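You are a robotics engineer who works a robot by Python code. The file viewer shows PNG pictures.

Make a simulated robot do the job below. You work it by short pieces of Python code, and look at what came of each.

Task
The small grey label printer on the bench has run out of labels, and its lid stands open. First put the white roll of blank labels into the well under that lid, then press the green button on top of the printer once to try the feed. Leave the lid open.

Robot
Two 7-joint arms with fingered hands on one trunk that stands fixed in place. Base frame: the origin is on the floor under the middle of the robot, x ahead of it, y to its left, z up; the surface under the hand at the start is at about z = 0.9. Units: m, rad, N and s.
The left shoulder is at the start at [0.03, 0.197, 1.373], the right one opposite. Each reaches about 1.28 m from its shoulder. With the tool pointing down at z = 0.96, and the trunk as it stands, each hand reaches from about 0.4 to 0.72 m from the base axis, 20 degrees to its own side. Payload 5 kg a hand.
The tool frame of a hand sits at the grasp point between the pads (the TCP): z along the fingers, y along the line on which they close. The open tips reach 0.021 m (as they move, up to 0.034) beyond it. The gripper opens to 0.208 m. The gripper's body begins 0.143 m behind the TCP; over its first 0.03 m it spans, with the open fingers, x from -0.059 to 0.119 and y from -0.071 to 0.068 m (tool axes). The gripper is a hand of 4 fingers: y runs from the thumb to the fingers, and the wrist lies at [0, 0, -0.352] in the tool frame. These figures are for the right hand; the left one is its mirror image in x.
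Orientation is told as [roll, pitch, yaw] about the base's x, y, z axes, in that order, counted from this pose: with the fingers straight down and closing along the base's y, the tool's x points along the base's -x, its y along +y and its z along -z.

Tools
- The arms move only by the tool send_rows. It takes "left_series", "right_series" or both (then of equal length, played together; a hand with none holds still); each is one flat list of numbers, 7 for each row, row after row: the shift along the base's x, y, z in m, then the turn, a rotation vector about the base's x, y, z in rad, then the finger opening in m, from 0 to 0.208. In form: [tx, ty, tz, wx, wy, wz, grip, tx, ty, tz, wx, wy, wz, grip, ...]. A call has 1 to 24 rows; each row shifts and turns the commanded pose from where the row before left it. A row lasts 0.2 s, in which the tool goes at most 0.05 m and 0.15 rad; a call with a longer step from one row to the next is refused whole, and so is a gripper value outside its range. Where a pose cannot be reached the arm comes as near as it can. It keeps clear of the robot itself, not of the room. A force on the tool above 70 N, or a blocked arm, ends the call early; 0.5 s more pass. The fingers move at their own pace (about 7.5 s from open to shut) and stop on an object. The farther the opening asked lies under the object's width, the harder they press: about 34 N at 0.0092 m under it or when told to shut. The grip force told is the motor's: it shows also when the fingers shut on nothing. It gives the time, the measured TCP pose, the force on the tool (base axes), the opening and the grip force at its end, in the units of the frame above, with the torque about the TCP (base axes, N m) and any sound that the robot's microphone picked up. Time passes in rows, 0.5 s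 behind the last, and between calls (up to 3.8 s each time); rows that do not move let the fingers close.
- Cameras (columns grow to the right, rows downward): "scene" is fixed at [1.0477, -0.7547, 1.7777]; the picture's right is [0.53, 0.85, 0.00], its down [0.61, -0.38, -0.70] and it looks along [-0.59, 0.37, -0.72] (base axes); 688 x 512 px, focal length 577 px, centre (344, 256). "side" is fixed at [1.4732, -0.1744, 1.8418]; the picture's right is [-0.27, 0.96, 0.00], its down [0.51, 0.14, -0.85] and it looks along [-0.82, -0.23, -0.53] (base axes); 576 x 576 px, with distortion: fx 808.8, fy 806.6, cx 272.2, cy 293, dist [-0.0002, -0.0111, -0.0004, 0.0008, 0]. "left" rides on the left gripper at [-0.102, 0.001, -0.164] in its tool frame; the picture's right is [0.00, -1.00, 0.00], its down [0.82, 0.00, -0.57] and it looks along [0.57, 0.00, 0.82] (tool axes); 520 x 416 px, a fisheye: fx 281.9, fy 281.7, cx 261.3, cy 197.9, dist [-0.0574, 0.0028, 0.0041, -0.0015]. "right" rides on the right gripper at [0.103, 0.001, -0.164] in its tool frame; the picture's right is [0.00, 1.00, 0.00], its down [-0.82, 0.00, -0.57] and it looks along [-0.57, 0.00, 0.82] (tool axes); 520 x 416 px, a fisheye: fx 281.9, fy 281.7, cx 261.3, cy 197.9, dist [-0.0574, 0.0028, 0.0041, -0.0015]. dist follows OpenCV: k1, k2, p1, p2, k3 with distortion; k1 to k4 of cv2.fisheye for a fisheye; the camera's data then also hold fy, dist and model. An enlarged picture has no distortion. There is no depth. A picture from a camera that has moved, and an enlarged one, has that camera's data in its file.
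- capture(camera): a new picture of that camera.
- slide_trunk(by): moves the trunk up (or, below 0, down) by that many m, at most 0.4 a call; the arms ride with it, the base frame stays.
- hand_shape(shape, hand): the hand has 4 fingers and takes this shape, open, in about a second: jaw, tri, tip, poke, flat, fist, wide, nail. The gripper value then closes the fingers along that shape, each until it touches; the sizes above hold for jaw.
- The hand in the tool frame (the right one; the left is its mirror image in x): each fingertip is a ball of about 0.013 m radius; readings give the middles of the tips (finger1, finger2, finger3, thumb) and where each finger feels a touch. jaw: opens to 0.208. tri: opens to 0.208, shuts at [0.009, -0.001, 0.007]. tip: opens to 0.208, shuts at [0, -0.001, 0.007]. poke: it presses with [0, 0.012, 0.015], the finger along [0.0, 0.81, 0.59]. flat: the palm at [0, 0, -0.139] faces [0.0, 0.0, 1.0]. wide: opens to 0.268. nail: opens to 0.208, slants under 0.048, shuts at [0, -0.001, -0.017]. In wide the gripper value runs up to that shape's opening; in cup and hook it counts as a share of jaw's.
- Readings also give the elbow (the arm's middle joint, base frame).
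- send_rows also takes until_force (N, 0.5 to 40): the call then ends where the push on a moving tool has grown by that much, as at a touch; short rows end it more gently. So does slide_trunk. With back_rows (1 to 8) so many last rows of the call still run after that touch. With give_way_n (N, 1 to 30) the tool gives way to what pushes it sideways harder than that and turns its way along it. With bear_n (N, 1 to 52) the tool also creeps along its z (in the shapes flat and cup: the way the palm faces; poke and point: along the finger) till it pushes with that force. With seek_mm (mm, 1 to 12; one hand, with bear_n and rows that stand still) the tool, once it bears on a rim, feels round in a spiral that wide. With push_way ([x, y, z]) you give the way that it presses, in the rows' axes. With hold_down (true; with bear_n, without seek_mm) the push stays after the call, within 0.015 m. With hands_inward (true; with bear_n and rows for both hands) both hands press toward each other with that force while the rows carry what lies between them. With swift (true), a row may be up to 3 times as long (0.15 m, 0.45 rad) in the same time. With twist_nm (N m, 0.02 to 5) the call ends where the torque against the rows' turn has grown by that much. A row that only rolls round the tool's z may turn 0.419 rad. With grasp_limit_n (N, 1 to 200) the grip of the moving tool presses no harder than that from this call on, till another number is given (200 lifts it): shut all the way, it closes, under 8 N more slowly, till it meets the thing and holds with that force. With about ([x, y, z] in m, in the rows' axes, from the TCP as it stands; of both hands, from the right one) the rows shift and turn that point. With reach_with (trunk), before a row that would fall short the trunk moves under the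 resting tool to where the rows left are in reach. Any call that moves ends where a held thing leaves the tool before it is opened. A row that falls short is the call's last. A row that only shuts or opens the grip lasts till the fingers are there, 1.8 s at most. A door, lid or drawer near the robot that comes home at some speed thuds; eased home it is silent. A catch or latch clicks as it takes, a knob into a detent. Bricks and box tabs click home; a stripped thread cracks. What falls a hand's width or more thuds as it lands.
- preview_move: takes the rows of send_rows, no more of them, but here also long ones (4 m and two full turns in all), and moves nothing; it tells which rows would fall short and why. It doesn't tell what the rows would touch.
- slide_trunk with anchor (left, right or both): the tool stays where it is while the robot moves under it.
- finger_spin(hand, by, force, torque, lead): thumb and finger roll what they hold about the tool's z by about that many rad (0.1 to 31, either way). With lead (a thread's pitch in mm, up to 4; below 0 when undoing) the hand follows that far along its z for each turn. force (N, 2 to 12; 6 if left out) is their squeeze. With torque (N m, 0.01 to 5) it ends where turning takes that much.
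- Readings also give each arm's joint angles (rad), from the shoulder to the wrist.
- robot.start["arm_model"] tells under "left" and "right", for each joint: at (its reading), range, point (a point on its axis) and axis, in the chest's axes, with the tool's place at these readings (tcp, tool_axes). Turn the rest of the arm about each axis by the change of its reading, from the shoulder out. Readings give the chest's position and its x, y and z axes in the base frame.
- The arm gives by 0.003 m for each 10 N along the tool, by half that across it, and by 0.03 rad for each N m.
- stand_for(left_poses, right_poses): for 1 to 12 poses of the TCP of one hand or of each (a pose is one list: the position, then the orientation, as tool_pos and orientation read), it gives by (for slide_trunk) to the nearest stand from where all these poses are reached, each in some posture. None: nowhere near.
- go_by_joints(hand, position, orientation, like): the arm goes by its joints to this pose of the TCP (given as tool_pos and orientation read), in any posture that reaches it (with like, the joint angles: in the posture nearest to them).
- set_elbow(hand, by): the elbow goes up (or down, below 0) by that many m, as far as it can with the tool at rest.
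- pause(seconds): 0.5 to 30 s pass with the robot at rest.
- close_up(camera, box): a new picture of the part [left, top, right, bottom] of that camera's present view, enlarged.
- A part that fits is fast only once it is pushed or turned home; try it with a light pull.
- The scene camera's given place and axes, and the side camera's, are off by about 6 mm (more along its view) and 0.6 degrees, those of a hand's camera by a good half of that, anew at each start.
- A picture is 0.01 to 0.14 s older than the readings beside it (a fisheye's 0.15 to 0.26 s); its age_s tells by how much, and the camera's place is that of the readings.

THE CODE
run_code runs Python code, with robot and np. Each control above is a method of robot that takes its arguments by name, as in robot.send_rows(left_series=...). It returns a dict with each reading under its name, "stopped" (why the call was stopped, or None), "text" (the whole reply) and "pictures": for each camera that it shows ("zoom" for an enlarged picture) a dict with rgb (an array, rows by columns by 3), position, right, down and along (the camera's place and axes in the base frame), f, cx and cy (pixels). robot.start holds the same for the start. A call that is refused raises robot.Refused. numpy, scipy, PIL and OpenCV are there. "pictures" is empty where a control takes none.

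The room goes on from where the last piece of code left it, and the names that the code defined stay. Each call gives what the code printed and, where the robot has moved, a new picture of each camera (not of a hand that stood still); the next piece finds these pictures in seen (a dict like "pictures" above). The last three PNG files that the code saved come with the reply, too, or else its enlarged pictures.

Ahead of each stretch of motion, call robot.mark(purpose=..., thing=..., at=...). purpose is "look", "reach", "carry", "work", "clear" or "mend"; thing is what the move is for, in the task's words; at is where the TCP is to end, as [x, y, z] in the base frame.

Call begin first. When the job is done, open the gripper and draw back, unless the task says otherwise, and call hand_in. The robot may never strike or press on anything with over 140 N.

Request:
begin()

```text
The code runs in /workdir/runs/start0.
t: 0.0
left_tool_pos: [0.7392, -0.1415, 1.2738]
left_orientation: [0.002, 0.002, -0.001]
left_ft_force: [-0.8, -0.3, 0.1]
left_wrist_torque: [-0.01, 0.01, 0.03]
left_grip_width: 0.2079
left_grasp_force: 0.0
left_shape: jaw
left_fingertips: [[-0.0366, 0.1174, 0.0082], [0.0001, 0.1166, 0.0073], [0.0368, 0.1173, 0.0081], [0.0001, -0.1196, 0.0056]]
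left_joint angles: [-0.656, 0.885, -0.26, 1.136, -0.113, 1.299, 2.082]
left_elbow: [0.352, 0.0708, 1.7057]
right_tool_pos: [0.4235, -0.6073, 1.3307]
right_orientation: [0.003, 0.001, 0.0]
right_ft_force: [-0.3, 0.4, -0.5]
right_wrist_torque: [0.01, -0.01, -0.02]
right_grip_width: 0.2078
right_grasp_force: 0.0
right_shape: jaw
right_fingertips: [[0.0372, 0.1169, 0.009], [-0.0004, 0.1156, 0.0087], [-0.0368, 0.1162, 0.0091], [-0.0001, -0.1193, 0.0063]]
right_joint angles: [0.429, -0.023, -0.183, 1.791, -0.312, 1.18, -2.093]
right_elbow: [0.0573, -0.38, 1.8164]
trunk travel left (down, up): [-0.225, 0.265]
chest position: [0.0048, -0.0027, 1.3711]
chest axes: [[1.0, -0.0002, -0.0033], [0.0002, 1.0, 0.0023], [0.0033, -0.0023, 1.0]]
at 0 s; pictures: scene, right, left, side
```

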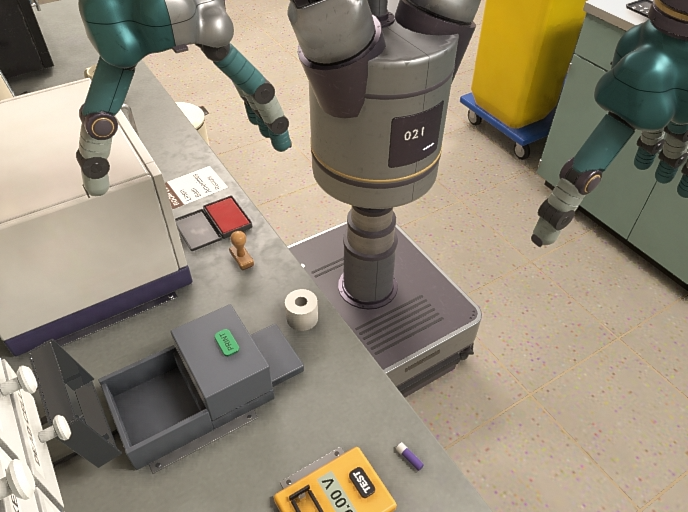

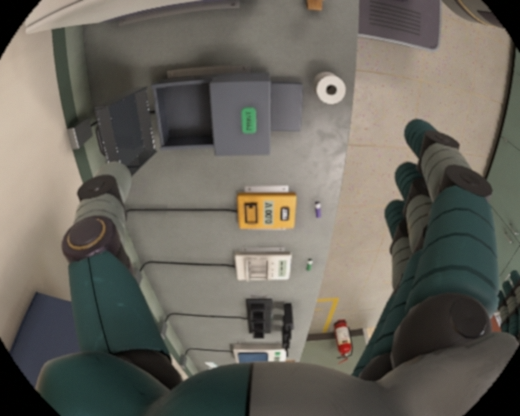

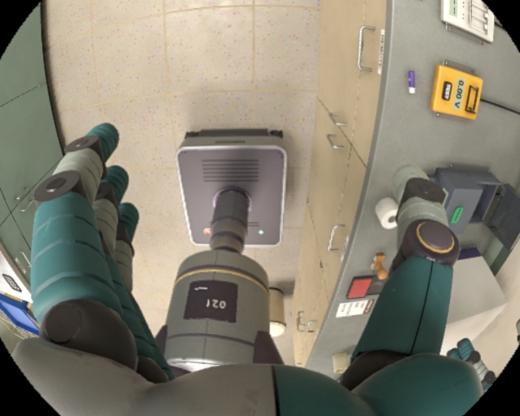

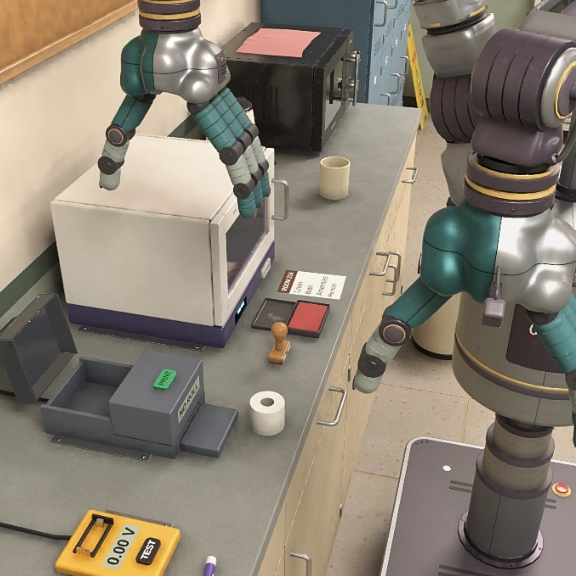

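```python
import numpy as np, cv2
from PIL import Image
P=robot.start['pictures']
for k,v in P.items():
    print(k,{a:(b if a!='rgb' else b.shape) for a,b in v.items()})
print(robot.start.keys())
print(robot.start['arm_model'])
z1=robot.close_up(camera='scene',box=[20,270,340,510])['pictures']['zoom']
z2=robot.close_up(camera='side',box=[0,270,310,490])['pictures']['zoom']
z3=robot.close_up(camera='right',box=[130,40,370,180])['pictures']['zoom']
for z in (z1,z2,z3): print({a:(b if a!='rgb' else b.shape) for a,b in z.items()})
```

```text
scene {'position': array([ 1.0477, -0.7547,  1.7777]), 'right': array([0.5259, 0.8506, 0.    ]), 'down': array([ 0.6102, -0.3772, -0.6967]), 'along': array([-0.5926,  0.3664, -0.7174]), 'f': 577.2, 'cx': 344.0, 'cy': 256.0, 'age_s': 0.082, 'rgb': (512, 688, 3)}
right {'position': array([ 0.3192, -0.6063,  1.4944]), 'right': array([ 5.e-03,  1.e+00, -2.e-04]), 'down': array([ 0.8205, -0.004 ,  0.5715]), 'along': array([ 0.5715, -0.003 , -0.8206]), 'f': 281.9, 'cx': 261.3, 'cy': 197.9, 'fy': 281.7, 'dist': array([-0.0574,  0.0028,  0.0041, -0.0015]), 'model': 'fisheye', 'age_s': 0.227, 'rgb': (416, 520, 3)}
left {'position': array([ 0.8421, -0.1412,  1.4376]), 'right': array([ 0.0055, -1.    ,  0.    ]), 'down': array([-0.8196, -0.0045,  0.5729]), 'along': array([-0.5729, -0.0032, -0.8196]), 'f': 281.9, 'cx': 261.3, 'cy': 197.9, 'fy': 281.7, 'dist': array([-0.0574,  0.0028,  0.0041, -0.0015]), 'model': 'fisheye', 'age_s': 0.223, 'rgb': (416, 520, 3)}
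side {'position': array([ 1.4732, -0.1744,  1.8418]), 'right': array([-0.2677,  0.9635,  0.    ]), 'down': array([ 0.5101,  0.1417, -0.8484]), 'along': array([-0.8174, -0.2271, -0.5294]), 'f': 808.8, 'cx': 272.2, 'cy': 293.0, 'fy': 806.6, 'dist': array([-0.0002, -0.0111, -0.0004,  0.0008,  0.    ]), 'model': 'radial', 'age_s': 0.058, 'rgb': (576, 576, 3)}
dict_keys(['stopped', 'text', 't', 'left_tool_pos', 'left_orientation', 'left_ft_force', 'left_wrist_torque', 'left_grip_width', 'left_grasp_force', 'left_shape', 'left_fingertips', 'left_joint angles', 'left_elbow', 'right_tool_pos', 'right_orientation', 'right_ft_force', 'right_wrist_torque', 'right_grip_width', 'right_grasp_force', 'right_shape', 'right_fingertips', 'right_joint angles', 'right_elbow', 'trunk travel left (down, up)', 'chest position', 'chest axes', 'pictures', 'arm_model'])
{'left': {'at': [-0.65572, 0.88575, -0.26093, 1.13569, -0.11327, 1.2987, 2.08183], 'range': [[-2.25147, 2.25147], [-1.46608, 2.05949], [-2.56563, 2.56563], [0.03491, 2.56563], [-2.86234, 2.86234], [-2.00713, 2.00713], [-3.00197, 3.00197]], 'point': [[0.026, 0.1387, -0.1657], [0.0255, 0.2001, 0.0013], [0.1132, 0.1678, 0.1103], [0.3456, 0.0746, 0.3367], [0.4768, 0.0067, 0.3409], [0.7295, -0.1351, 0.2622], [0.7299, -0.1354, 0.1922]], 'axis': [[-0.0031, 0.3451, 0.9386], [0.6107, 0.7439, -0.2715], [-0.6113, 0.2248, -0.7589], [0.4602, 0.881, -0.1096], [-0.8416, 0.4722, 0.2624], [0.4892, 0.8722, -0.0006], [-0.0055, 0.0038, 1.0]], 'slides': [False, False, False, False, False, False, False], 'tcp': [0.7314, -0.1365, -0.09], 'tool_axes': [[-1.0, 0.0002, -0.0055], [0.0002, 1.0, -0.0038], [0.0055, -0.0038, -1.0]]}, 'right': {'at': [0.429, -0.02217, -0.18343, 1.79053, -0.31224, 1.18072, -2.0923], 'range': [[-2.25147, 2.25147], [-1.46608, 2.05949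], [-2.56563, 2.56563], [0.03491, 2.56563], [-2.86234, 2.86234], [-2.00713, 2.00713], [-3.00197, 3.00197]], 'point': [[0.026, -0.133, -0.1651], [0.0255, -0.1937, 0.0023], [0.0221, -0.2413, 0.1376], [0.0496, -0.3761, 0.446], [0.1699, -0.4605, 0.4312], [0.4114, -0.5993, 0.3188], [0.4118, -0.5996, 0.2488]], 'axis': [[0.0031, 0.3407, -0.9402], [0.4149, 0.855, 0.3112], [-0.0233, -0.3319, 0.943], [0.5739, 0.7679, 0.2845], [0.804, -0.4623, -0.374], [0.4983, 0.867, -0.0005], [0.0056, -0.0038, -1.0]], 'slides': [False, False, False, False, False, False, False], 'tcp': [0.4133, -0.6006, -0.0333], 'tool_axes': [[-1.0, 0.0001, -0.0056], [0.0001, 1.0, -0.0038], [0.0056, -0.0038, -1.0]]}}
{'position': array([ 1.0477, -0.7547,  1.7777]), 'right': array([0.5259, 0.8506, 0.    ]), 'down': array([ 0.6102, -0.3772, -0.6967]), 'along': array([-0.5926,  0.3664, -0.7174]), 'f': 1231.3, 'cx': 693.9, 'cy': -29.9, 'age_s': 0.082, 'rgb': (512, 688, 3)}
{'position': array([ 1.4732, -0.1744,  1.8418]), 'right': array([-0.2677,  0.9635,  0.    ]), 'down': array([ 0.5101,  0.1417, -0.8484]), 'along': array([-0.8174, -0.2271, -0.5294]), 'f': 1501.3, 'cx': 505.8, 'cy': 125.7, 'age_s': 0.058, 'rgb': (576, 576, 3)}
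{'position': array([ 0.3192, -0.6063,  1.4944]), 'right': array([ 5.e-03,  1.e+00, -2.e-04]), 'down': array([ 0.8205, -0.004 ,  0.5715]), 'along': array([ 0.5715, -0.003 , -0.8206]), 'f': 483.9, 'cx': 289.1, 'cy': 449.2, 'age_s': 0.227, 'rgb': (520, 520, 3)}
at 0 s; pictures: 002_zoom.png, 003_zoom.png, 004_zoom.png
```

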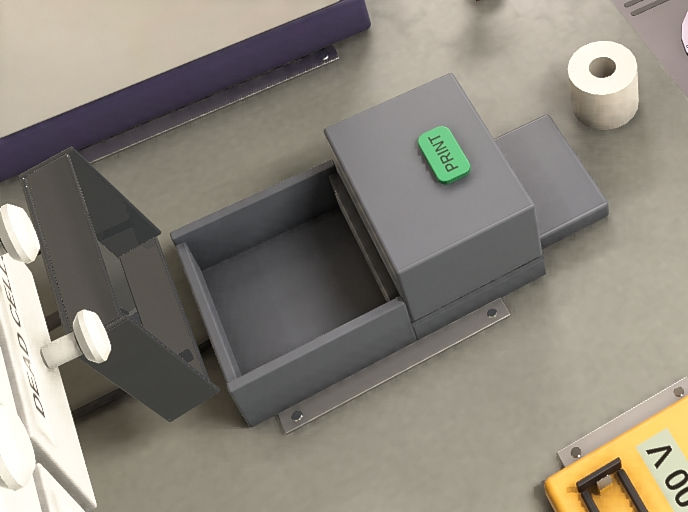

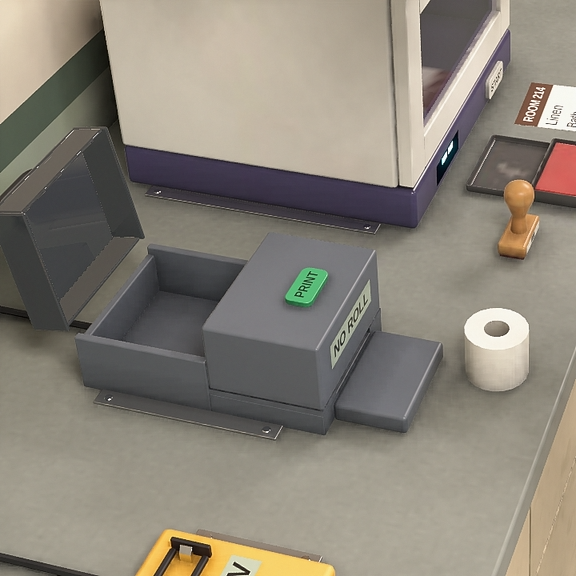

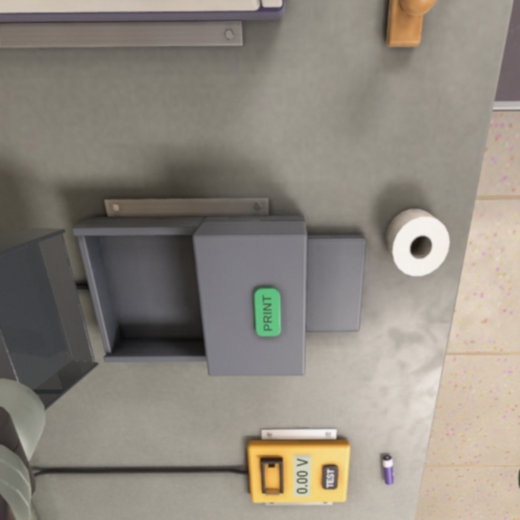

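```python
def ray(c,u,v):
    fy=c.get('fy',c['f'])
    if c.get('model')=='fisheye':
        K=np.array([[c['f'],0,c['cx']],[0,fy,c['cy']],[0,0,1.]])
        x,y=cv2.fisheye.undistortPoints(np.array([[[u,v]]],float),K,np.array(c['dist'],float))[0,0]
    elif c.get('model')=='radial':
        K=np.array([[c['f'],0,c['cx']],[0,fy,c['cy']],[0,0,1.]])
        x,y=cv2.undistortPoints(np.array([[[u,v]]],float),K,np.array(c['dist'],float))[0,0]
    else:
        x=(u-c['cx'])/c['f'];y=(v-c['cy'])/fy
    d=x*np.array(c['right'])+y*np.array(c['down'])+np.array(c['along'])
    return np.array(c['position']),d/np.linalg.norm(d)
def tri(obs):
    A=np.zeros((3,3));b=np.zeros(3);R=[ray(*o) for o in obs]
    for o,d in R:
        M=np.eye(3)-np.outer(d,d);A+=M;b+=M@o
    p=np.linalg.solve(A,b)
    return p,[round(float(np.linalg.norm(np.cross(p-o,d))),4) for o,d in R]
def onz(c,u,v,z):
    o,d=ray(c,u,v);return o+d*(z-o[2])/d[2]
np.set_printoptions(precision=4,suppress=True)
pts={
'rolltop':[(z1,602,67),(z2,496.5,328),(z3,421,246.5)],
'button':[(z1,444,153),(z2,306,285),(z3,267,312)],
'top_-x+y':[(z1,452,73),(z2,376,249),(z3,305,234)],
'top_+x+y':[(z1,533,205),(z2,317,346),(z3,304,375)],
'top_+x-y':[(z1,400,271),(z2,203,327),(z3,209,375)],
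'top_-x-y':[(z1,324,130),(z2,270,233),(z3,194,235)],
'wall_-x-y':[(z1,171,233),(z2,149,245),(z3,74,228)],
'wall_+x-y':[(z1,230,392),(z2,77,338),(z3,104,361)],
'screw+x-y':[(z1,297,415),(z2,110,399)],
'screw+x+y':[(z1,491,313),(z2,267,430)],
'tray+x+y':[(z1,607,205),(z2,406,420),(z3,360,331)],
'tray-x+y':[(z1,547,114),(z2,442,343),(z3,365,237)],
'floor-x-y':[(z1,203,269),(z2,160,291)],
}
for k,o in pts.items(): print(k,*tri(o))
a=robot.close_up(camera='scene',box=[262,275,342,340])['pictures']['zoom']
b=robot.close_up(camera='side',box=[225,370,315,460])['pictures']['zoom']
c=robot.close_up(camera='right',box=[295,55,365,125])['pictures']['zoom']
```

```text
rolltop [ 0.4352 -0.4682  0.9561] [0.0074, 0.007, 0.0005]
button [ 0.4864 -0.6299  1.0101] [0.0072, 0.0074, 0.0004]
top_-x+y [ 0.4132 -0.5914  1.0053] [0.0066, 0.0064, 0.0005]
top_+x+y [ 0.5592 -0.5916  1.0058] [0.0058, 0.0061, 0.0006]
top_+x-y [ 0.5594 -0.6968  1.0046] [0.0072, 0.0073, 0.0003]
top_-x-y [ 0.4136 -0.6975  1.0039] [0.0071, 0.007, 0.001]
wall_-x-y [ 0.4141 -0.8271  0.9646] [0.0082, 0.0083, 0.0023]
wall_+x-y [ 0.5597 -0.8274  0.9631] [0.0068, 0.0064, 0.0007]
screw+x-y [ 0.5662 -0.7981  0.9025] [0.0076, 0.0076]
screw+x+y [ 0.5673 -0.6425  0.9047] [0.0074, 0.0074]
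tray+x+y [ 0.5397 -0.5214  0.9229] [0.007, 0.0071, 0.0013]
tray-x+y [ 0.432  -0.5227  0.9234] [0.0077, 0.0071, 0.0009]
floor-x-y [ 0.4177 -0.8209  0.9116] [0.0082, 0.0082]
at 0 s; pictures: 005_zoom.png, 006_zoom.png, 007_zoom.png
```

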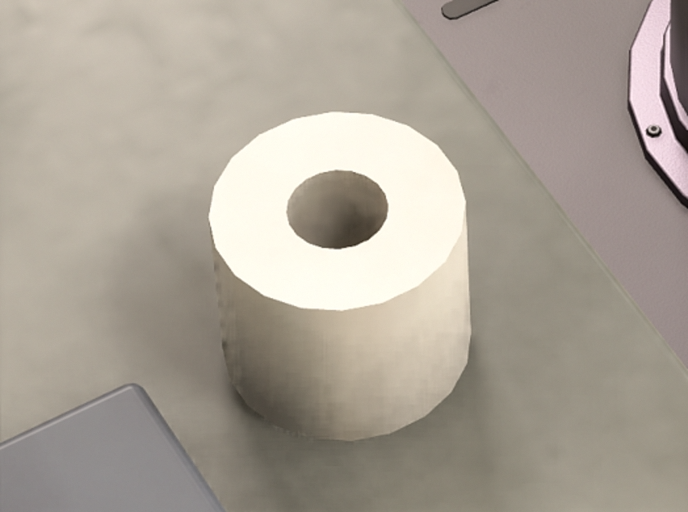

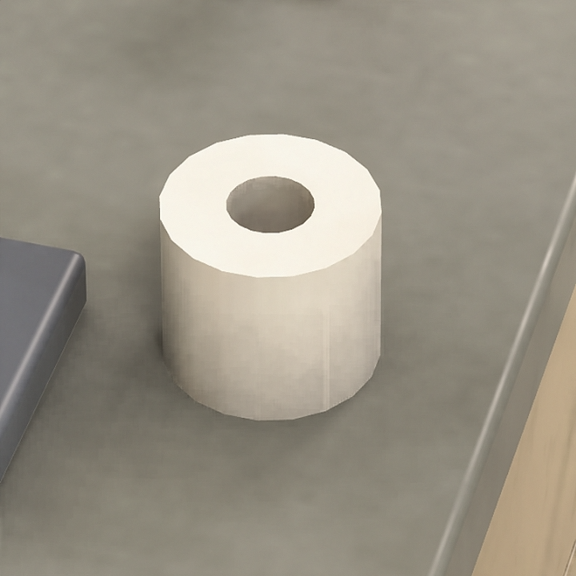

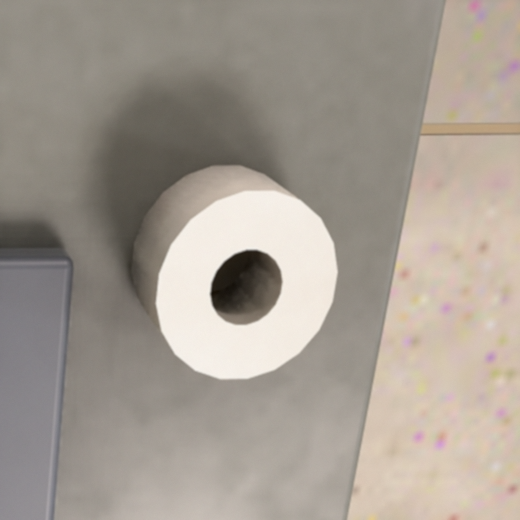

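```python
print(tri([(a,338,209),(b,270.5,204),(c,246.5,287)]))
zt=0.955
print('dia',np.linalg.norm(onz(a,209,213,zt)-onz(a,466,204,zt)),np.linalg.norm(onz(b,160,203,zt)-onz(b,382,206,zt)),np.linalg.norm(onz(c,157,300,zt)-onz(c,338,270,zt)))
for cam,top,bot in ((a,(341,310),(346,441)),(b,(271,277),(271,420))):
    p=onz(cam,*top,zt);o,d=ray(cam,*bot)
    t=np.linalg.norm((p-o)[:2])/np.linalg.norm(d[:2]);print('h',zt-(o+t*d)[2])
print('well from right cam')
for uv in [(92,236),(194,234),(206,356),(116,356),(74,228),(104,361)]: print(uv,onz(z3,*uv,0.962))
for uv in [(119,338),(203,338),(100,236)]: print(uv,onz(z3,*uv,0.91))
print('lid')
for o in [[(z1,72,148),(z2,106,128)],[(z1,23,178),(z2,77,129)],[(z1,137,311),(z2,24,214)],[(z1,160,233),(z2,145,237),(z3,64,230)],[(z1,218,390),(z2,68,329),(z3,96,364)],[(z1,171,421),(z2,35,327)]]: print(tri(o))
d=robot.close_up(camera='scene',box=[90,335,230,475])['pictures']['zoom']
e=robot.close_up(camera='side',box=[25,335,145,455])['pictures']['zoom']
f=robot.close_up(camera='right',box=[140,65,235,160])['pictures']['zoom']
```

```text
(array([ 0.4356, -0.468 ,  0.9559]), [0.0075, 0.007, 0.0007])
dia 0.060141510753091945 0.05927856029500538 0.05898508340803026
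h 0.049633205076452636
h 0.049659263740212345
well from right cam
(92, 236) [ 0.4225 -0.8091  0.962 ]
(194, 234) [ 0.4211 -0.7043  0.962 ]
(206, 356) [ 0.5552 -0.7058  0.962 ]
(116, 356) [ 0.5547 -0.8122  0.962 ]
(74, 228) [ 0.4148 -0.8256  0.962 ]
(104, 361) [ 0.561  -0.8278  0.962 ]
(119, 338) [ 0.5532 -0.8234  0.91  ]
(203, 338) [ 0.5538 -0.7168  0.91  ]
(100, 236) [ 0.4326 -0.8199  0.91  ]
lid
(array([ 0.4142, -0.8552,  1.0954]), [0.007, 0.007])
(array([ 0.4111, -0.8898,  1.0853]), [0.0057, 0.0057])
(array([ 0.5651, -0.8493,  1.101 ]), [0.0084, 0.0084])
(array([ 0.4141, -0.8329,  0.9723]), [0.0067, 0.0063, 0.0011])
(array([ 0.5597, -0.8339,  0.9722]), [0.0072, 0.007, 0.0004])
(array([ 0.5593, -0.8686,  0.9653]), [0.0064, 0.0064])
at 0 s; pictures: 008_zoom.png, 009_zoom.png, 010_zoom.png
```

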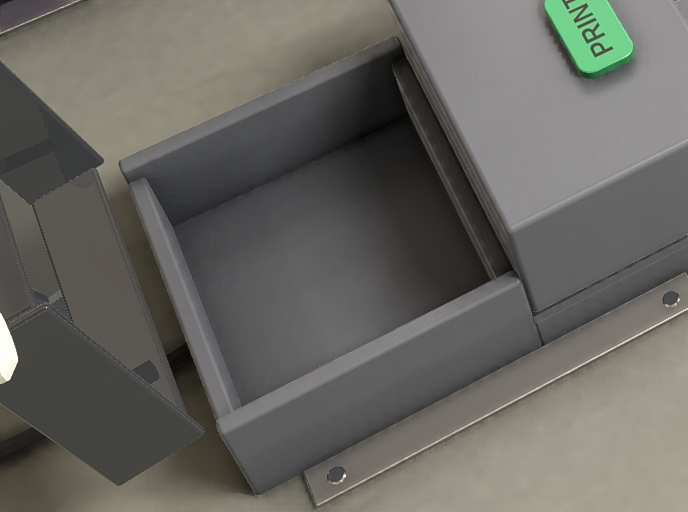

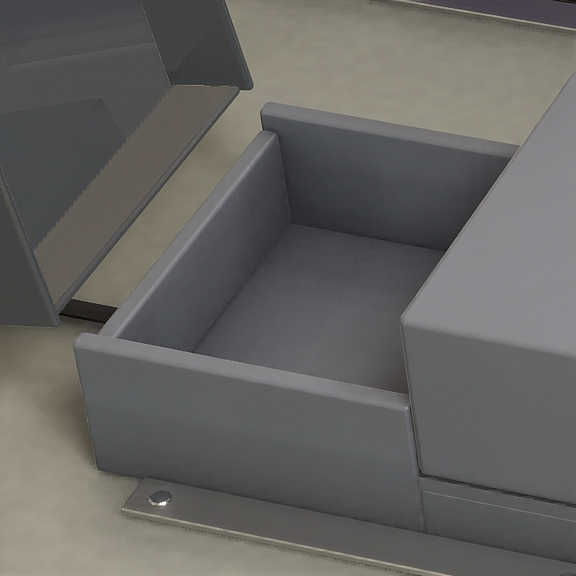

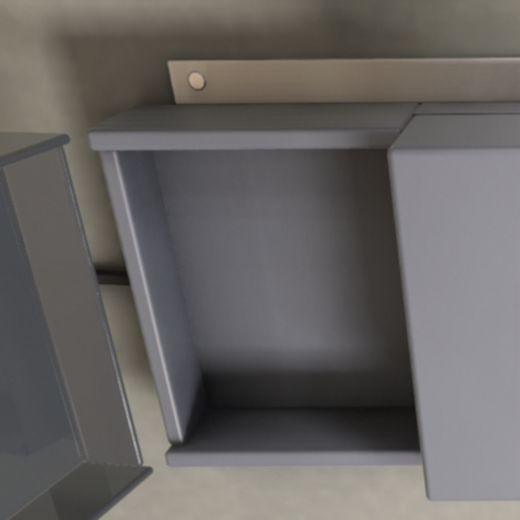

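```python
R=P['right'];S=P['scene'];L=P['left']
for uv in [(37,293),(70,297),(10,355)]:
    o,dd=ray(R,*uv);print(uv,dd,[o+dd*(y-o[1])/dd[1] for y in (-0.85,-0.9,-1.02)])
for uv in [(60,428),(28,380),(63,510),(0,355)]:
    o,dd=ray(S,*uv);print(uv,dd,[o+dd*(y-o[1])/dd[1] for y in (-0.8,-0.83,-0.86)])
g=robot.close_up(camera='left',box=[400,140,520,380])['pictures']['zoom']
h=robot.close_up(camera='right',box=[0,200,180,400])['pictures']['zoom']
i_=robot.close_up(camera='scene',box=[0,330,160,512])['pictures']['zoom']
print(robot.stand_for(right_poses=[[0.435,-0.468,0.94,0,0,-1.571],[0.487,-0.763,0.95,0,0,-1.571],[0.487,-0.763,1.08,0,0,-1.571],[0.487,-0.63,1.03,0,0,-1.571]])['text'])
print(robot.preview_move(right_series=[0.012,0.139,-0.27,0,0,-1.571,0.1, 0,0,-0.12,0,0,0,0.1, 0,0,0.14,0,0,0,0.06, 0.052,-0.295,0,0,0,0,0.06, 0,0,-0.13,0,0,0,0.06])['text'])
```

```text
(37, 293) [ 0.6018 -0.7262 -0.3323] [array([ 0.5211, -0.85  ,  1.3829]), array([ 0.5626, -0.9   ,  1.36  ]), array([ 0.662 , -1.02  ,  1.3051])]
(70, 297) [ 0.6672 -0.6349 -0.3896] [array([ 0.5753, -0.85  ,  1.3449]), array([ 0.6278, -0.9   ,  1.3142]), array([ 0.7539, -1.02  ,  1.2405])]
(10, 355) [ 0.636  -0.7673 -0.0821] [array([ 0.5212, -0.85  ,  1.4683]), array([ 0.5626, -0.9   ,  1.463 ]), array([ 0.6621, -1.02  ,  1.4501])]
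(60, 428) [-0.5803 -0.1426 -0.8018] [array([ 0.8634, -0.8   ,  1.523 ]), array([ 0.7413, -0.83  ,  1.3543]), array([ 0.6192, -0.86  ,  1.1857])]
(28, 380) [-0.646  -0.1554 -0.7474] [array([ 0.8594, -0.8   ,  1.5599]), array([ 0.7347, -0.83  ,  1.4156]), array([ 0.61  , -0.86  ,  1.2713])]
(63, 510) [-0.485  -0.1787 -0.8561] [array([ 0.9247, -0.8   ,  1.5606]), array([ 0.8433, -0.83  ,  1.4169]), array([ 0.7618, -0.86  ,  1.2731])]
(0, 355) [-0.681  -0.1744 -0.7112] [array([ 0.8708, -0.8   ,  1.593 ]), array([ 0.7537, -0.83  ,  1.4706]), array([ 0.6365, -0.86  ,  1.3483])]
by: 0.0
every row is in reach
right fingertips at the last pose, as now bent (base frame): [[0.601, -0.725, 0.944], [0.601, -0.762, 0.944], [0.601, -0.799, 0.944], [0.366, -0.762, 0.947]]
at 0 s; pictures: scene, side, 011_zoom.png, 012_zoom.png, 013_zoom.png
```

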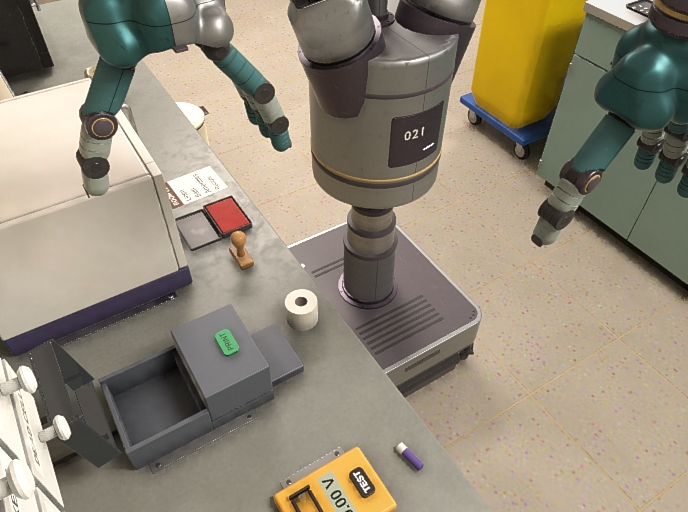

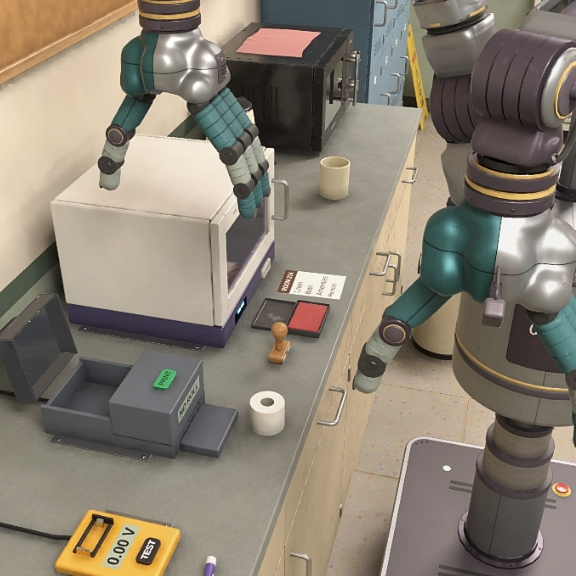

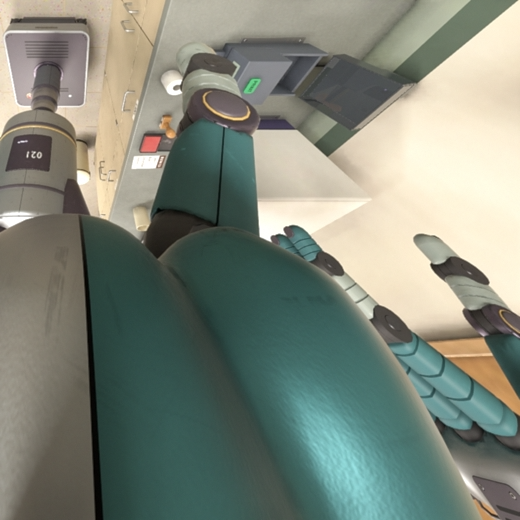

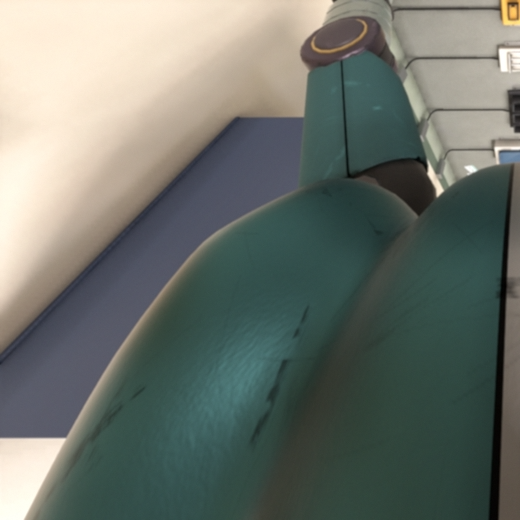

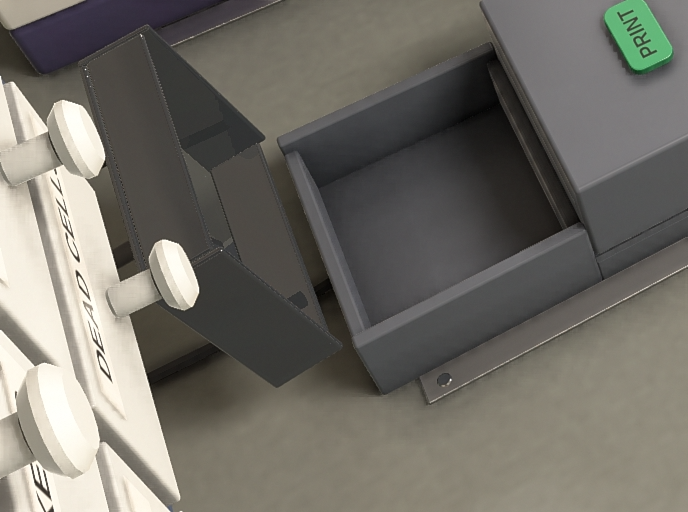

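```python
from scipy.spatial.transform import Rotation as Rot
def show(r):
    print('stopped',r['stopped'])
    for k in r:
        if k.startswith('right') or k in('t','sound','chest position'): print(k,r[k])
def smooth(n):
    t=np.linspace(0,1,n+1);s=t*t*(3-2*t);return np.diff(s)
def line(dp,dw,g,n):
    rows=[]
    for s in smooth(n): rows+= list(np.array(dp)*s)+list(np.array(dw)*s)+[g]
    return [float(x) for x in rows]
robot.mark(purpose='reach',thing='white roll of blank labels',at=[0.435,-0.479,0.94])
r=robot.hand_shape(shape='tri',hand='right');show(r)
p=np.array(r['right_tool_pos']);o=r['right_orientation']
dw=(Rot.from_euler('xyz',[0,0,-np.pi/2])*Rot.from_euler('xyz',o).inv()).as_rotvec()
r=robot.send_rows(right_series=line(np.array([0.435,-0.479,1.03])-p,dw,0.1,20));print(r['text'])
```

```text
stopped None
t 0.9
right_tool_pos [0.4233, -0.607, 1.3308]
right_orientation [0.003, 0.001, 0.0]
right_ft_force [0.4, -0.9, -0.7]
right_wrist_torque [-0.02, 0.02, 0.0]
right_grip_width 0.2078
right_grasp_force 0.0
right_shape tri
right_fingertips [[0.0372, 0.1169, 0.009], [-0.0004, 0.1156, 0.0087], [-0.0372, 0.1606, -0.017], [-0.0004, -0.1201, 0.006]]
right_joint angles [0.429, -0.021, -0.183, 1.789, -0.311, 1.183, -2.093]
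right_elbow [0.0573, -0.38, 1.8164]
chest position [0.0046, -0.0028, 1.3711]
t: 6.1
left_tool_pos: [0.7397, -0.142, 1.2744]
left_orientation: [0.002, 0.002, -0.001]
left_ft_force: [-0.4, -0.2, 0.1]
left_wrist_torque: [0.0, 0.0, 0.0]
left_grip_width: 0.2079
left_grasp_force: 0.1
left_shape: jaw
left_fingertips: [[-0.0366, 0.1174, 0.0082], [0.0001, 0.1166, 0.0073], [0.0368, 0.1173, 0.0081], [0.0001, -0.1196, 0.0056]]
left_joint angles: [-0.656, 0.885, -0.262, 1.136, -0.113, 1.3, 2.082]
left_elbow: [0.3527, 0.0664, 1.7069]
right_tool_pos: [0.4336, -0.4767, 1.0313]
right_orientation: [-0.004, -0.002, -1.569]
right_ft_force: [-0.7, 0.5, -0.8]
right_wrist_torque: [0.01, -0.02, -0.02]
right_grip_width: 0.1002
right_grasp_force: 0.0
right_shape: tri
right_fingertips: [[0.0372, 0.0624, 0.0083], [0.0002, 0.0622, 0.0083], [-0.0374, 0.1647, -0.0206], [0.0004, -0.0659, 0.0066]]
right_joint angles: [0.265, 0.316, -0.342, 2.224, -0.438, 0.461, -0.204]
right_elbow: [0.2062, -0.4091, 1.7669]
right joints allow a turn about the tool's z of: [4.712, -3.142]
trunk travel left (down, up): [-0.225, 0.265]
chest position: [0.005, -0.0024, 1.3711]
chest axes: [[1.0, 0.0, -0.0035], [0.0, 1.0, 0.0021], [0.0035, -0.0021, 1.0]]
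at 6 s; pictures: scene, right, side
```

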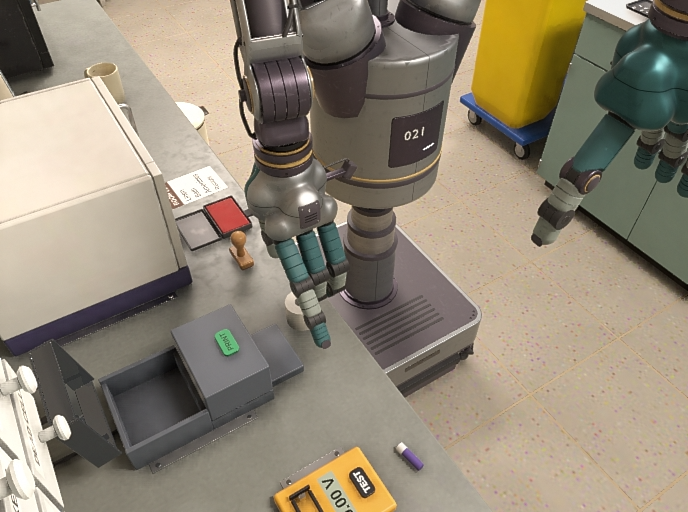

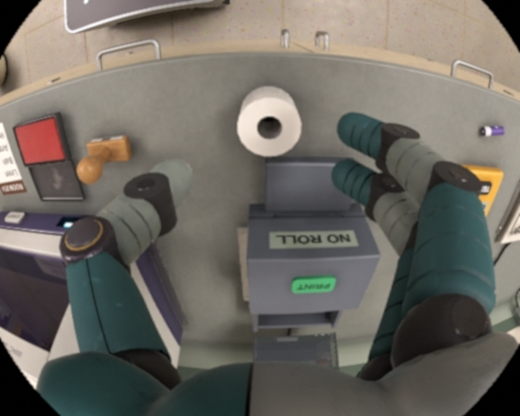

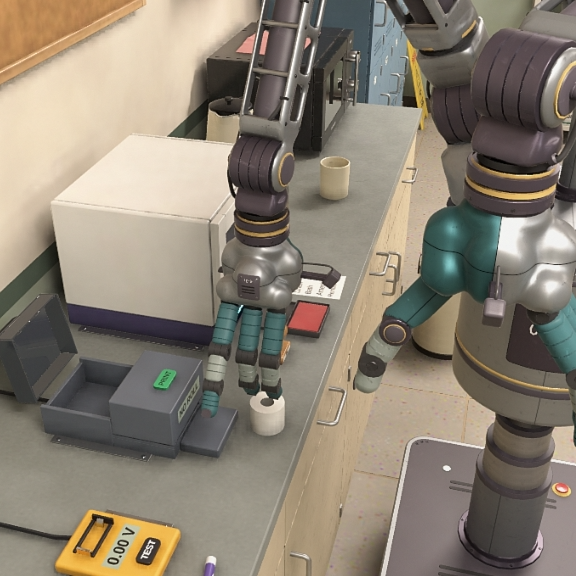

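```python
R2=seen['right']
c2=robot.close_up(camera='right',box=[225,80,315,170])['pictures']['zoom']
c3=robot.close_up(camera='right',box=[225,190,400,365])['pictures']['zoom']
c4=robot.close_up(camera='right',box=[100,60,450,280])['pictures']['zoom']
print(tri([(R2,269,127.5),(c,246.5,287)]), onz(R2,269,127.5,0.95))
def proj(c,p):
    q=np.array(p)-c['position'];X=np.array([q@c['right'],q@c['down'],q@c['along']])
    K=np.array([[c['f'],0,c['cx']],[0,c.get('fy',c['f']),c['cy']],[0,0,1.]])
    if c.get('model')=='fisheye':
        return cv2.fisheye.projectPoints(X.reshape(1,1,3),np.zeros(3),np.zeros(3),K,np.array(c['dist'],float))[0].ravel()
    return (K@X/X[2])[:2]
R0=np.diag([-1,1,-1.])
def toolR(r): return Rot.from_euler('xyz',r['right_orientation']).as_matrix()@R0
def tips(r): return np.array(r['right_tool_pos'])+np.array(r['right_fingertips'])@toolR(r).T
for t in tips(r): print(t,proj(R2,t),proj(c4,t))
```

```text
(array([ 0.4384, -0.4667,  0.9478]), [0.0006, 0.0006]) [ 0.4389 -0.4661  0.95  ]
[ 0.4959 -0.4394  1.0227] [354.9862 130.8799] [339.1667 230.1786]
[ 0.4958 -0.4764  1.0228] [347.5964 177.333 ] [327.6771 285.0803]
[ 0.5984 -0.5138  1.0513] [452.2933 234.2248] [488.7062 357.657 ]
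[ 0.3677 -0.4764  1.025 ] [173.742  179.1544] [130.6167 287.129 ]
at 6 s; pictures: 020_zoom.png, 021_zoom.png, 022_zoom.png
```

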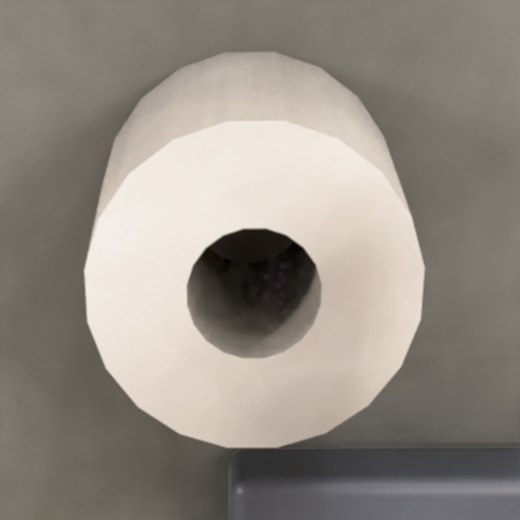

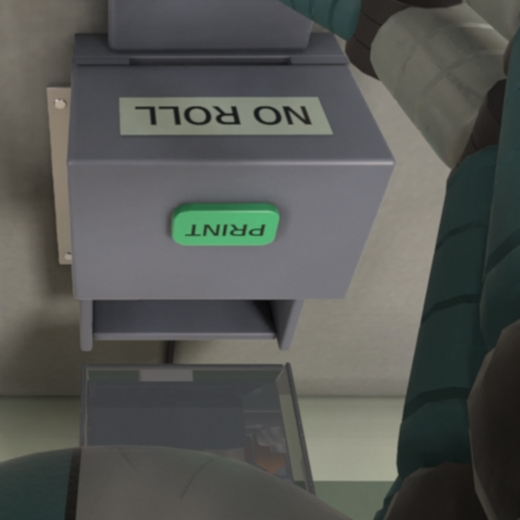

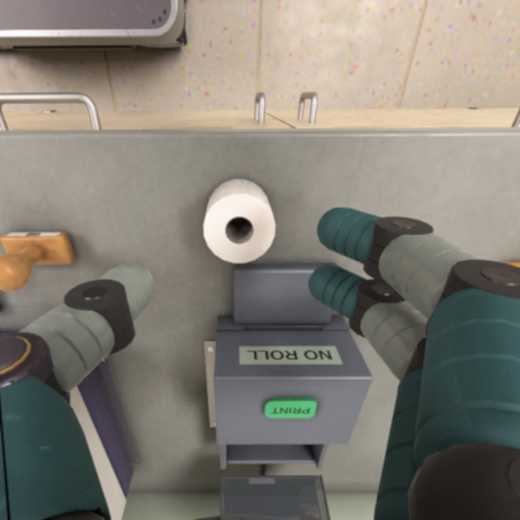

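```python
def ony(c,u,v,y):
    o,d=ray(c,u,v);return o+d*(y-o[1])/d[1]
T=tips(r)
print('f1 distal',ony(c4,402,225,T[0,1]+0.013)-T[0],'mid',ony(c4,487,275,T[0,1]+0.016)-T[0])
print('th distal',ony(c4,90,296,T[3,1]+0.014)-T[3],'mid',ony(c4,0,355,T[3,1]+0.018)-T[3])
# bundle adjustment
from scipy.optimize import least_squares
obs={k:[(('scene' if o[0] is z1 else 'side' if o[0] is z2 else 'hand'),)+o for o in v] for k,v in pts.items() if not k.startswith(('tray','wall','floor'))}
obs['rolltop']=[('scene',a,338,209),('side',b,270.5,204),('hand',c,246.5,287),('hand',c2,254.5,294)]
obs['button'].append(('hand',c3,225,228))
obs['top_-x+y'].append(('hand',c3,69,162));obs['top_+x+y'].append(('hand',c3,394,161))
obs['top_+x-y'].append(('hand',c3,344,298));obs['top_-x-y'].append(('hand',c3,75,298))
obs['w1']=[('scene',d,119,163),('side',e,267,102),('hand',f,89,133),('hand',c3,80,350)]
obs['w1in']=[('scene',d,127,177),('side',e,261,112),('hand',f,92,150),('hand',c3,93,350)]
obs['w2']=[('scene',d,224,436),('side',e,75,345),('hand',f,168,465),('hand',c3,292,349)]
obs['w2in']=[('scene',d,217,419),('side',e,81,333),('hand',f,166,451),('hand',c3,280,349)]
obs['floorc']=[('scene',d,172,224),('side',e,291,224)]
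obs['w3']=[('scene',d,521,282),('side',e,409,406)]
obs['screw+x-y']=[('scene',d,336,474),('side',e,160,497)]
obs['screw-x-y']=[('hand',f,196,80),('hand',c3,68,256)]
obs['screw-x+y']=[('hand',z3,258,206),('hand',c3,61,104)]
names=list(obs);cams=['scene','side','hand']
def adj(c,x):
    B=np.array([c['right'],c['down'],c['along']]).T
    B2=B@Rot.from_rotvec(x[3:]).as_matrix()
    n=dict(c);n['position']=c['position']+B@x[:3];n['right'],n['down'],n['along']=B2.T;return n
def res(x):
    out=[]
    for j,k in enumerate(names):
        p=x[18+3*j:21+3*j]
        for cn,cc,u,v in obs[k]:
            i=cams.index(cn);o,dd=ray(adj(cc,x[6*i:6*i+6]),u,v)
            out+=list(np.cross(p-o,dd)/(0.003 if k=='floorc' else 0.0008))
    for i,s in enumerate((1,1,.6)):
        out+=list(x[6*i:6*i+3]/(0.006*s))+list(x[6*i+3:6*i+6]/(0.008*s))
    return np.array(out)
x0=np.concatenate([np.zeros(18)]+[tri([o[1:] for o in obs[k]])[0] for k in names])
sol=least_squares(res,x0,loss='soft_l1');X=sol.x
print(X[:18].reshape(3,6),np.abs(sol.fun).max())
for j,k in enumerate(names): print(k,X[18+3*j:21+3*j])
A=lambda cn,cc: adj(cc,X[6*cams.index(cn):6*cams.index(cn)+6])
def onx(c,u,v,x):
    o,d=ray(c,u,v);return o+d*(x-o[0])/d[0]
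xin=X[18+3*names.index('w1in')];xin2=X[18+3*names.index('w2in')]
print('floor',onx(A('side',e),291,224,xin),onx(A('side',e),440,250,xin),onx(A('scene',d),290,172,xin),onx(A('hand',f),300,408,xin2))
print('front wall',onx(A('scene',d),392,66,xin),onx(A('scene',d),405,59,xin),onx(A('scene',d),408,118,xin),'back',onx(A('scene',d),146,179,xin))
```

```text
f1 distal [0.0197 0.013  0.0279] mid [0.0213 0.016  0.0836]
th distal [-0.0103  0.014   0.0326] mid [-0.0261  0.018   0.0822]
[[-0.0013  0.0057 -0.0029 -0.006   0.0035 -0.0019]
 [ 0.0036  0.0021  0.0008  0.0016 -0.0007 -0.0013]
 [-0.0008  0.0022 -0.0001  0.0007 -0.0001  0.0023]] 1.6848881936283588
rolltop [ 0.439  -0.4677  0.9513]
button [ 0.4898 -0.6305  1.0055]
top_-x+y [ 0.4162 -0.5915  0.9999]
top_+x+y [ 0.5628 -0.5917  1.0006]
top_+x-y [ 0.5629 -0.6978  1.0002]
top_-x-y [ 0.4162 -0.6985  0.999 ]
screw+x-y [ 0.5733 -0.7983  0.904 ]
screw+x+y [ 0.572  -0.6428  0.9015]
w1 [ 0.4158 -0.8292  0.9596]
w1in [ 0.4236 -0.8286  0.9599]
w2 [ 0.5647 -0.8285  0.9595]
w2in [ 0.5573 -0.8289  0.9593]
floorc [ 0.4212 -0.8228  0.907 ]
w3 [ 0.5638 -0.7005  0.9605]
screw-x-y [ 0.4049 -0.7982  0.9046]
screw-x+y [ 0.4054 -0.6413  0.9064]
floor [ 0.4236 -0.8223  0.9079] [ 0.4236 -0.7594  0.9086] [ 0.4236 -0.7671  0.9095] [ 0.5573 -0.7764  0.9064]
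front wall [ 0.4236 -0.708   0.9512] [ 0.4236 -0.7016  0.9519] [ 0.4236 -0.7094  0.9085] back [ 0.4236 -0.8224  0.951 ]
at 6 s; pictures: none, as the robot has not moved
```

```python
p=np.array(r['right_tool_pos'])
rows=line(np.array([0.4405,-0.4768,0.9445])-p,[0,0,0],0.08,7)+[0,0,0,0,0,0,0.04]
r=robot.send_rows(right_series=rows,grasp_limit_n=12);print(r['text'])
```

```text
t: 9.2
left_tool_pos: [0.7399, -0.1421, 1.2743]
left_orientation: [0.002, 0.002, -0.001]
left_ft_force: [-0.4, 0.7, -0.6]
left_wrist_torque: [-0.01, 0.0, 0.01]
left_grip_width: 0.2079
left_grasp_force: 0.0
left_shape: jaw
left_fingertips: [[-0.0366, 0.1174, 0.0082], [0.0001, 0.1166, 0.0073], [0.0368, 0.1173, 0.0081], [0.0001, -0.1196, 0.0056]]
left_joint angles: [-0.658, 0.885, -0.262, 1.136, -0.113, 1.3, 2.082]
left_elbow: [0.3527, 0.0664, 1.7069]
right_tool_pos: [0.4397, -0.4778, 0.9451]
right_orientation: [-0.006, 0.0, -1.57]
right_ft_force: [1.5, 0.0, -0.2]
right_wrist_torque: [0.0, 0.03, 0.0]
right_grip_width: 0.0526
right_grasp_force: 12.1
right_shape: tri
right_fingertips: [[0.0364, 0.0328, 0.0065], [0.0, 0.0401, 0.0088], [-0.0367, 0.1492, -0.008], [0.0004, -0.0398, 0.0051]]
right_touch: [-, [0.0035, 0.03, 0.0081], -, [0.0035, -0.0277, 0.0049]]
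right_joint angles: [0.311, 0.506, -0.353, 2.197, -0.438, 0.286, -0.195]
right_elbow: [0.2781, -0.4231, 1.7159]
right joints allow a turn about the tool's z of: [4.712, -3.491]
trunk travel left (down, up): [-0.225, 0.265]
chest position: [0.0053, -0.0026, 1.3711]
chest axes: [[1.0, 0.0, -0.0038], [0.0, 1.0, 0.0022], [0.0038, -0.0022, 1.0]]
at 9 s; pictures: scene, right, side
```

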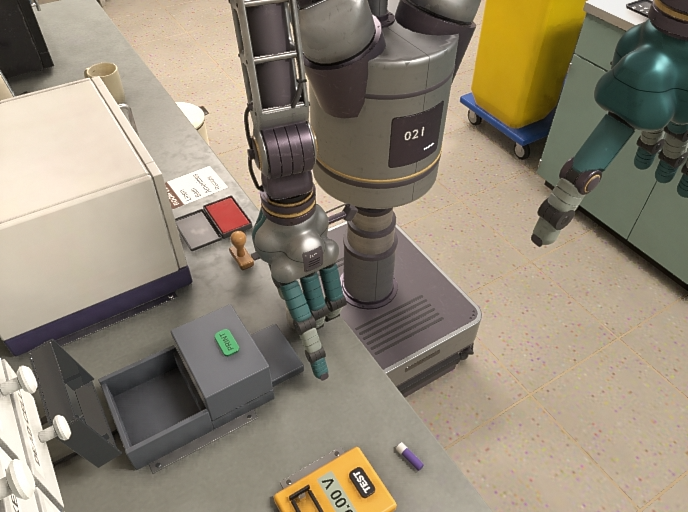

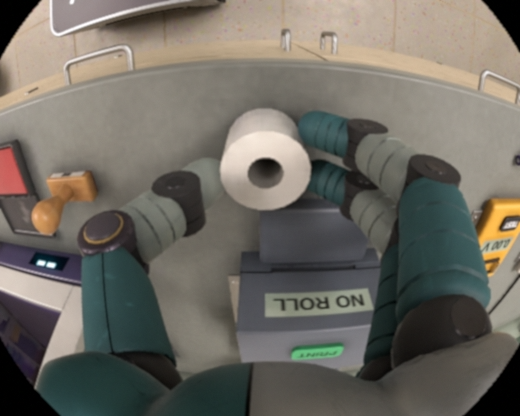

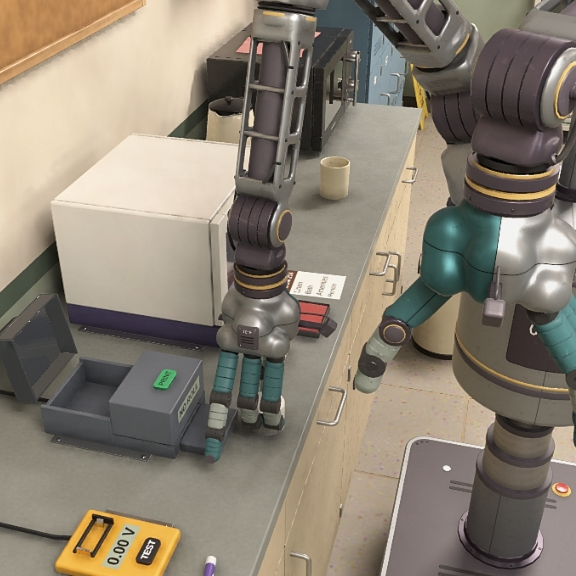

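```python
R3=seen['right'];rg=r
c5=robot.close_up(camera='right',box=[140,80,410,260])['pictures']['zoom']
s5=robot.close_up(camera='side',box=[190,340,310,470])['pictures']['zoom']
T=tips(r);H=A('hand',R3)
print(T)
print('roll',onz(H,265,172.5,0.951))
print('f1 distal',ony(H,369,126,T[0,1]+0.013)-T[0],'mid',ony(H,436,166,T[0,1]+0.016)-T[0])
print('th distal',ony(H,173,182,T[3,1]+0.014)-T[3],'mid',ony(H,102,228,T[3,1]+0.018)-T[3])
for uv in [(190,165),(152,188),(118,210),(78,235),(80,300)]: print('thumb outer',ony(H,*uv,T[3,1])-T[3])
for uv in [(388,131),(415,152),(460,178),(478,230)]: print('f1 outer',ony(H,*uv,T[0,1])-T[0])
```

```text
[[ 0.4724 -0.4414  0.9384]
 [ 0.4797 -0.4778  0.9361]
 [ 0.589  -0.5144  0.9522]
 [ 0.3999 -0.4774  0.9402]]
roll [ 0.44   -0.4667  0.951 ]
f1 distal [0.028  0.013  0.0236] mid [0.0431 0.016  0.0764]
th distal [-0.0166  0.014   0.0265] mid [-0.043  0.018  0.076]
thumb outer [-0.0183  0.     -0.0216]
thumb outer [-0.0397  0.      0.0111]
thumb outer [-0.0566  0.      0.0372]
thumb outer [-0.0769  0.      0.0638]
thumb outer [-0.0505  0.      0.1104]
f1 outer [ 0.0563  0.     -0.0059]
f1 outer [0.0618 0.     0.0279]
f1 outer [0.0798 0.     0.0585]
f1 outer [0.0602 0.     0.103 ]
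at 9 s; pictures: 025_zoom.png, 026_zoom.png
```

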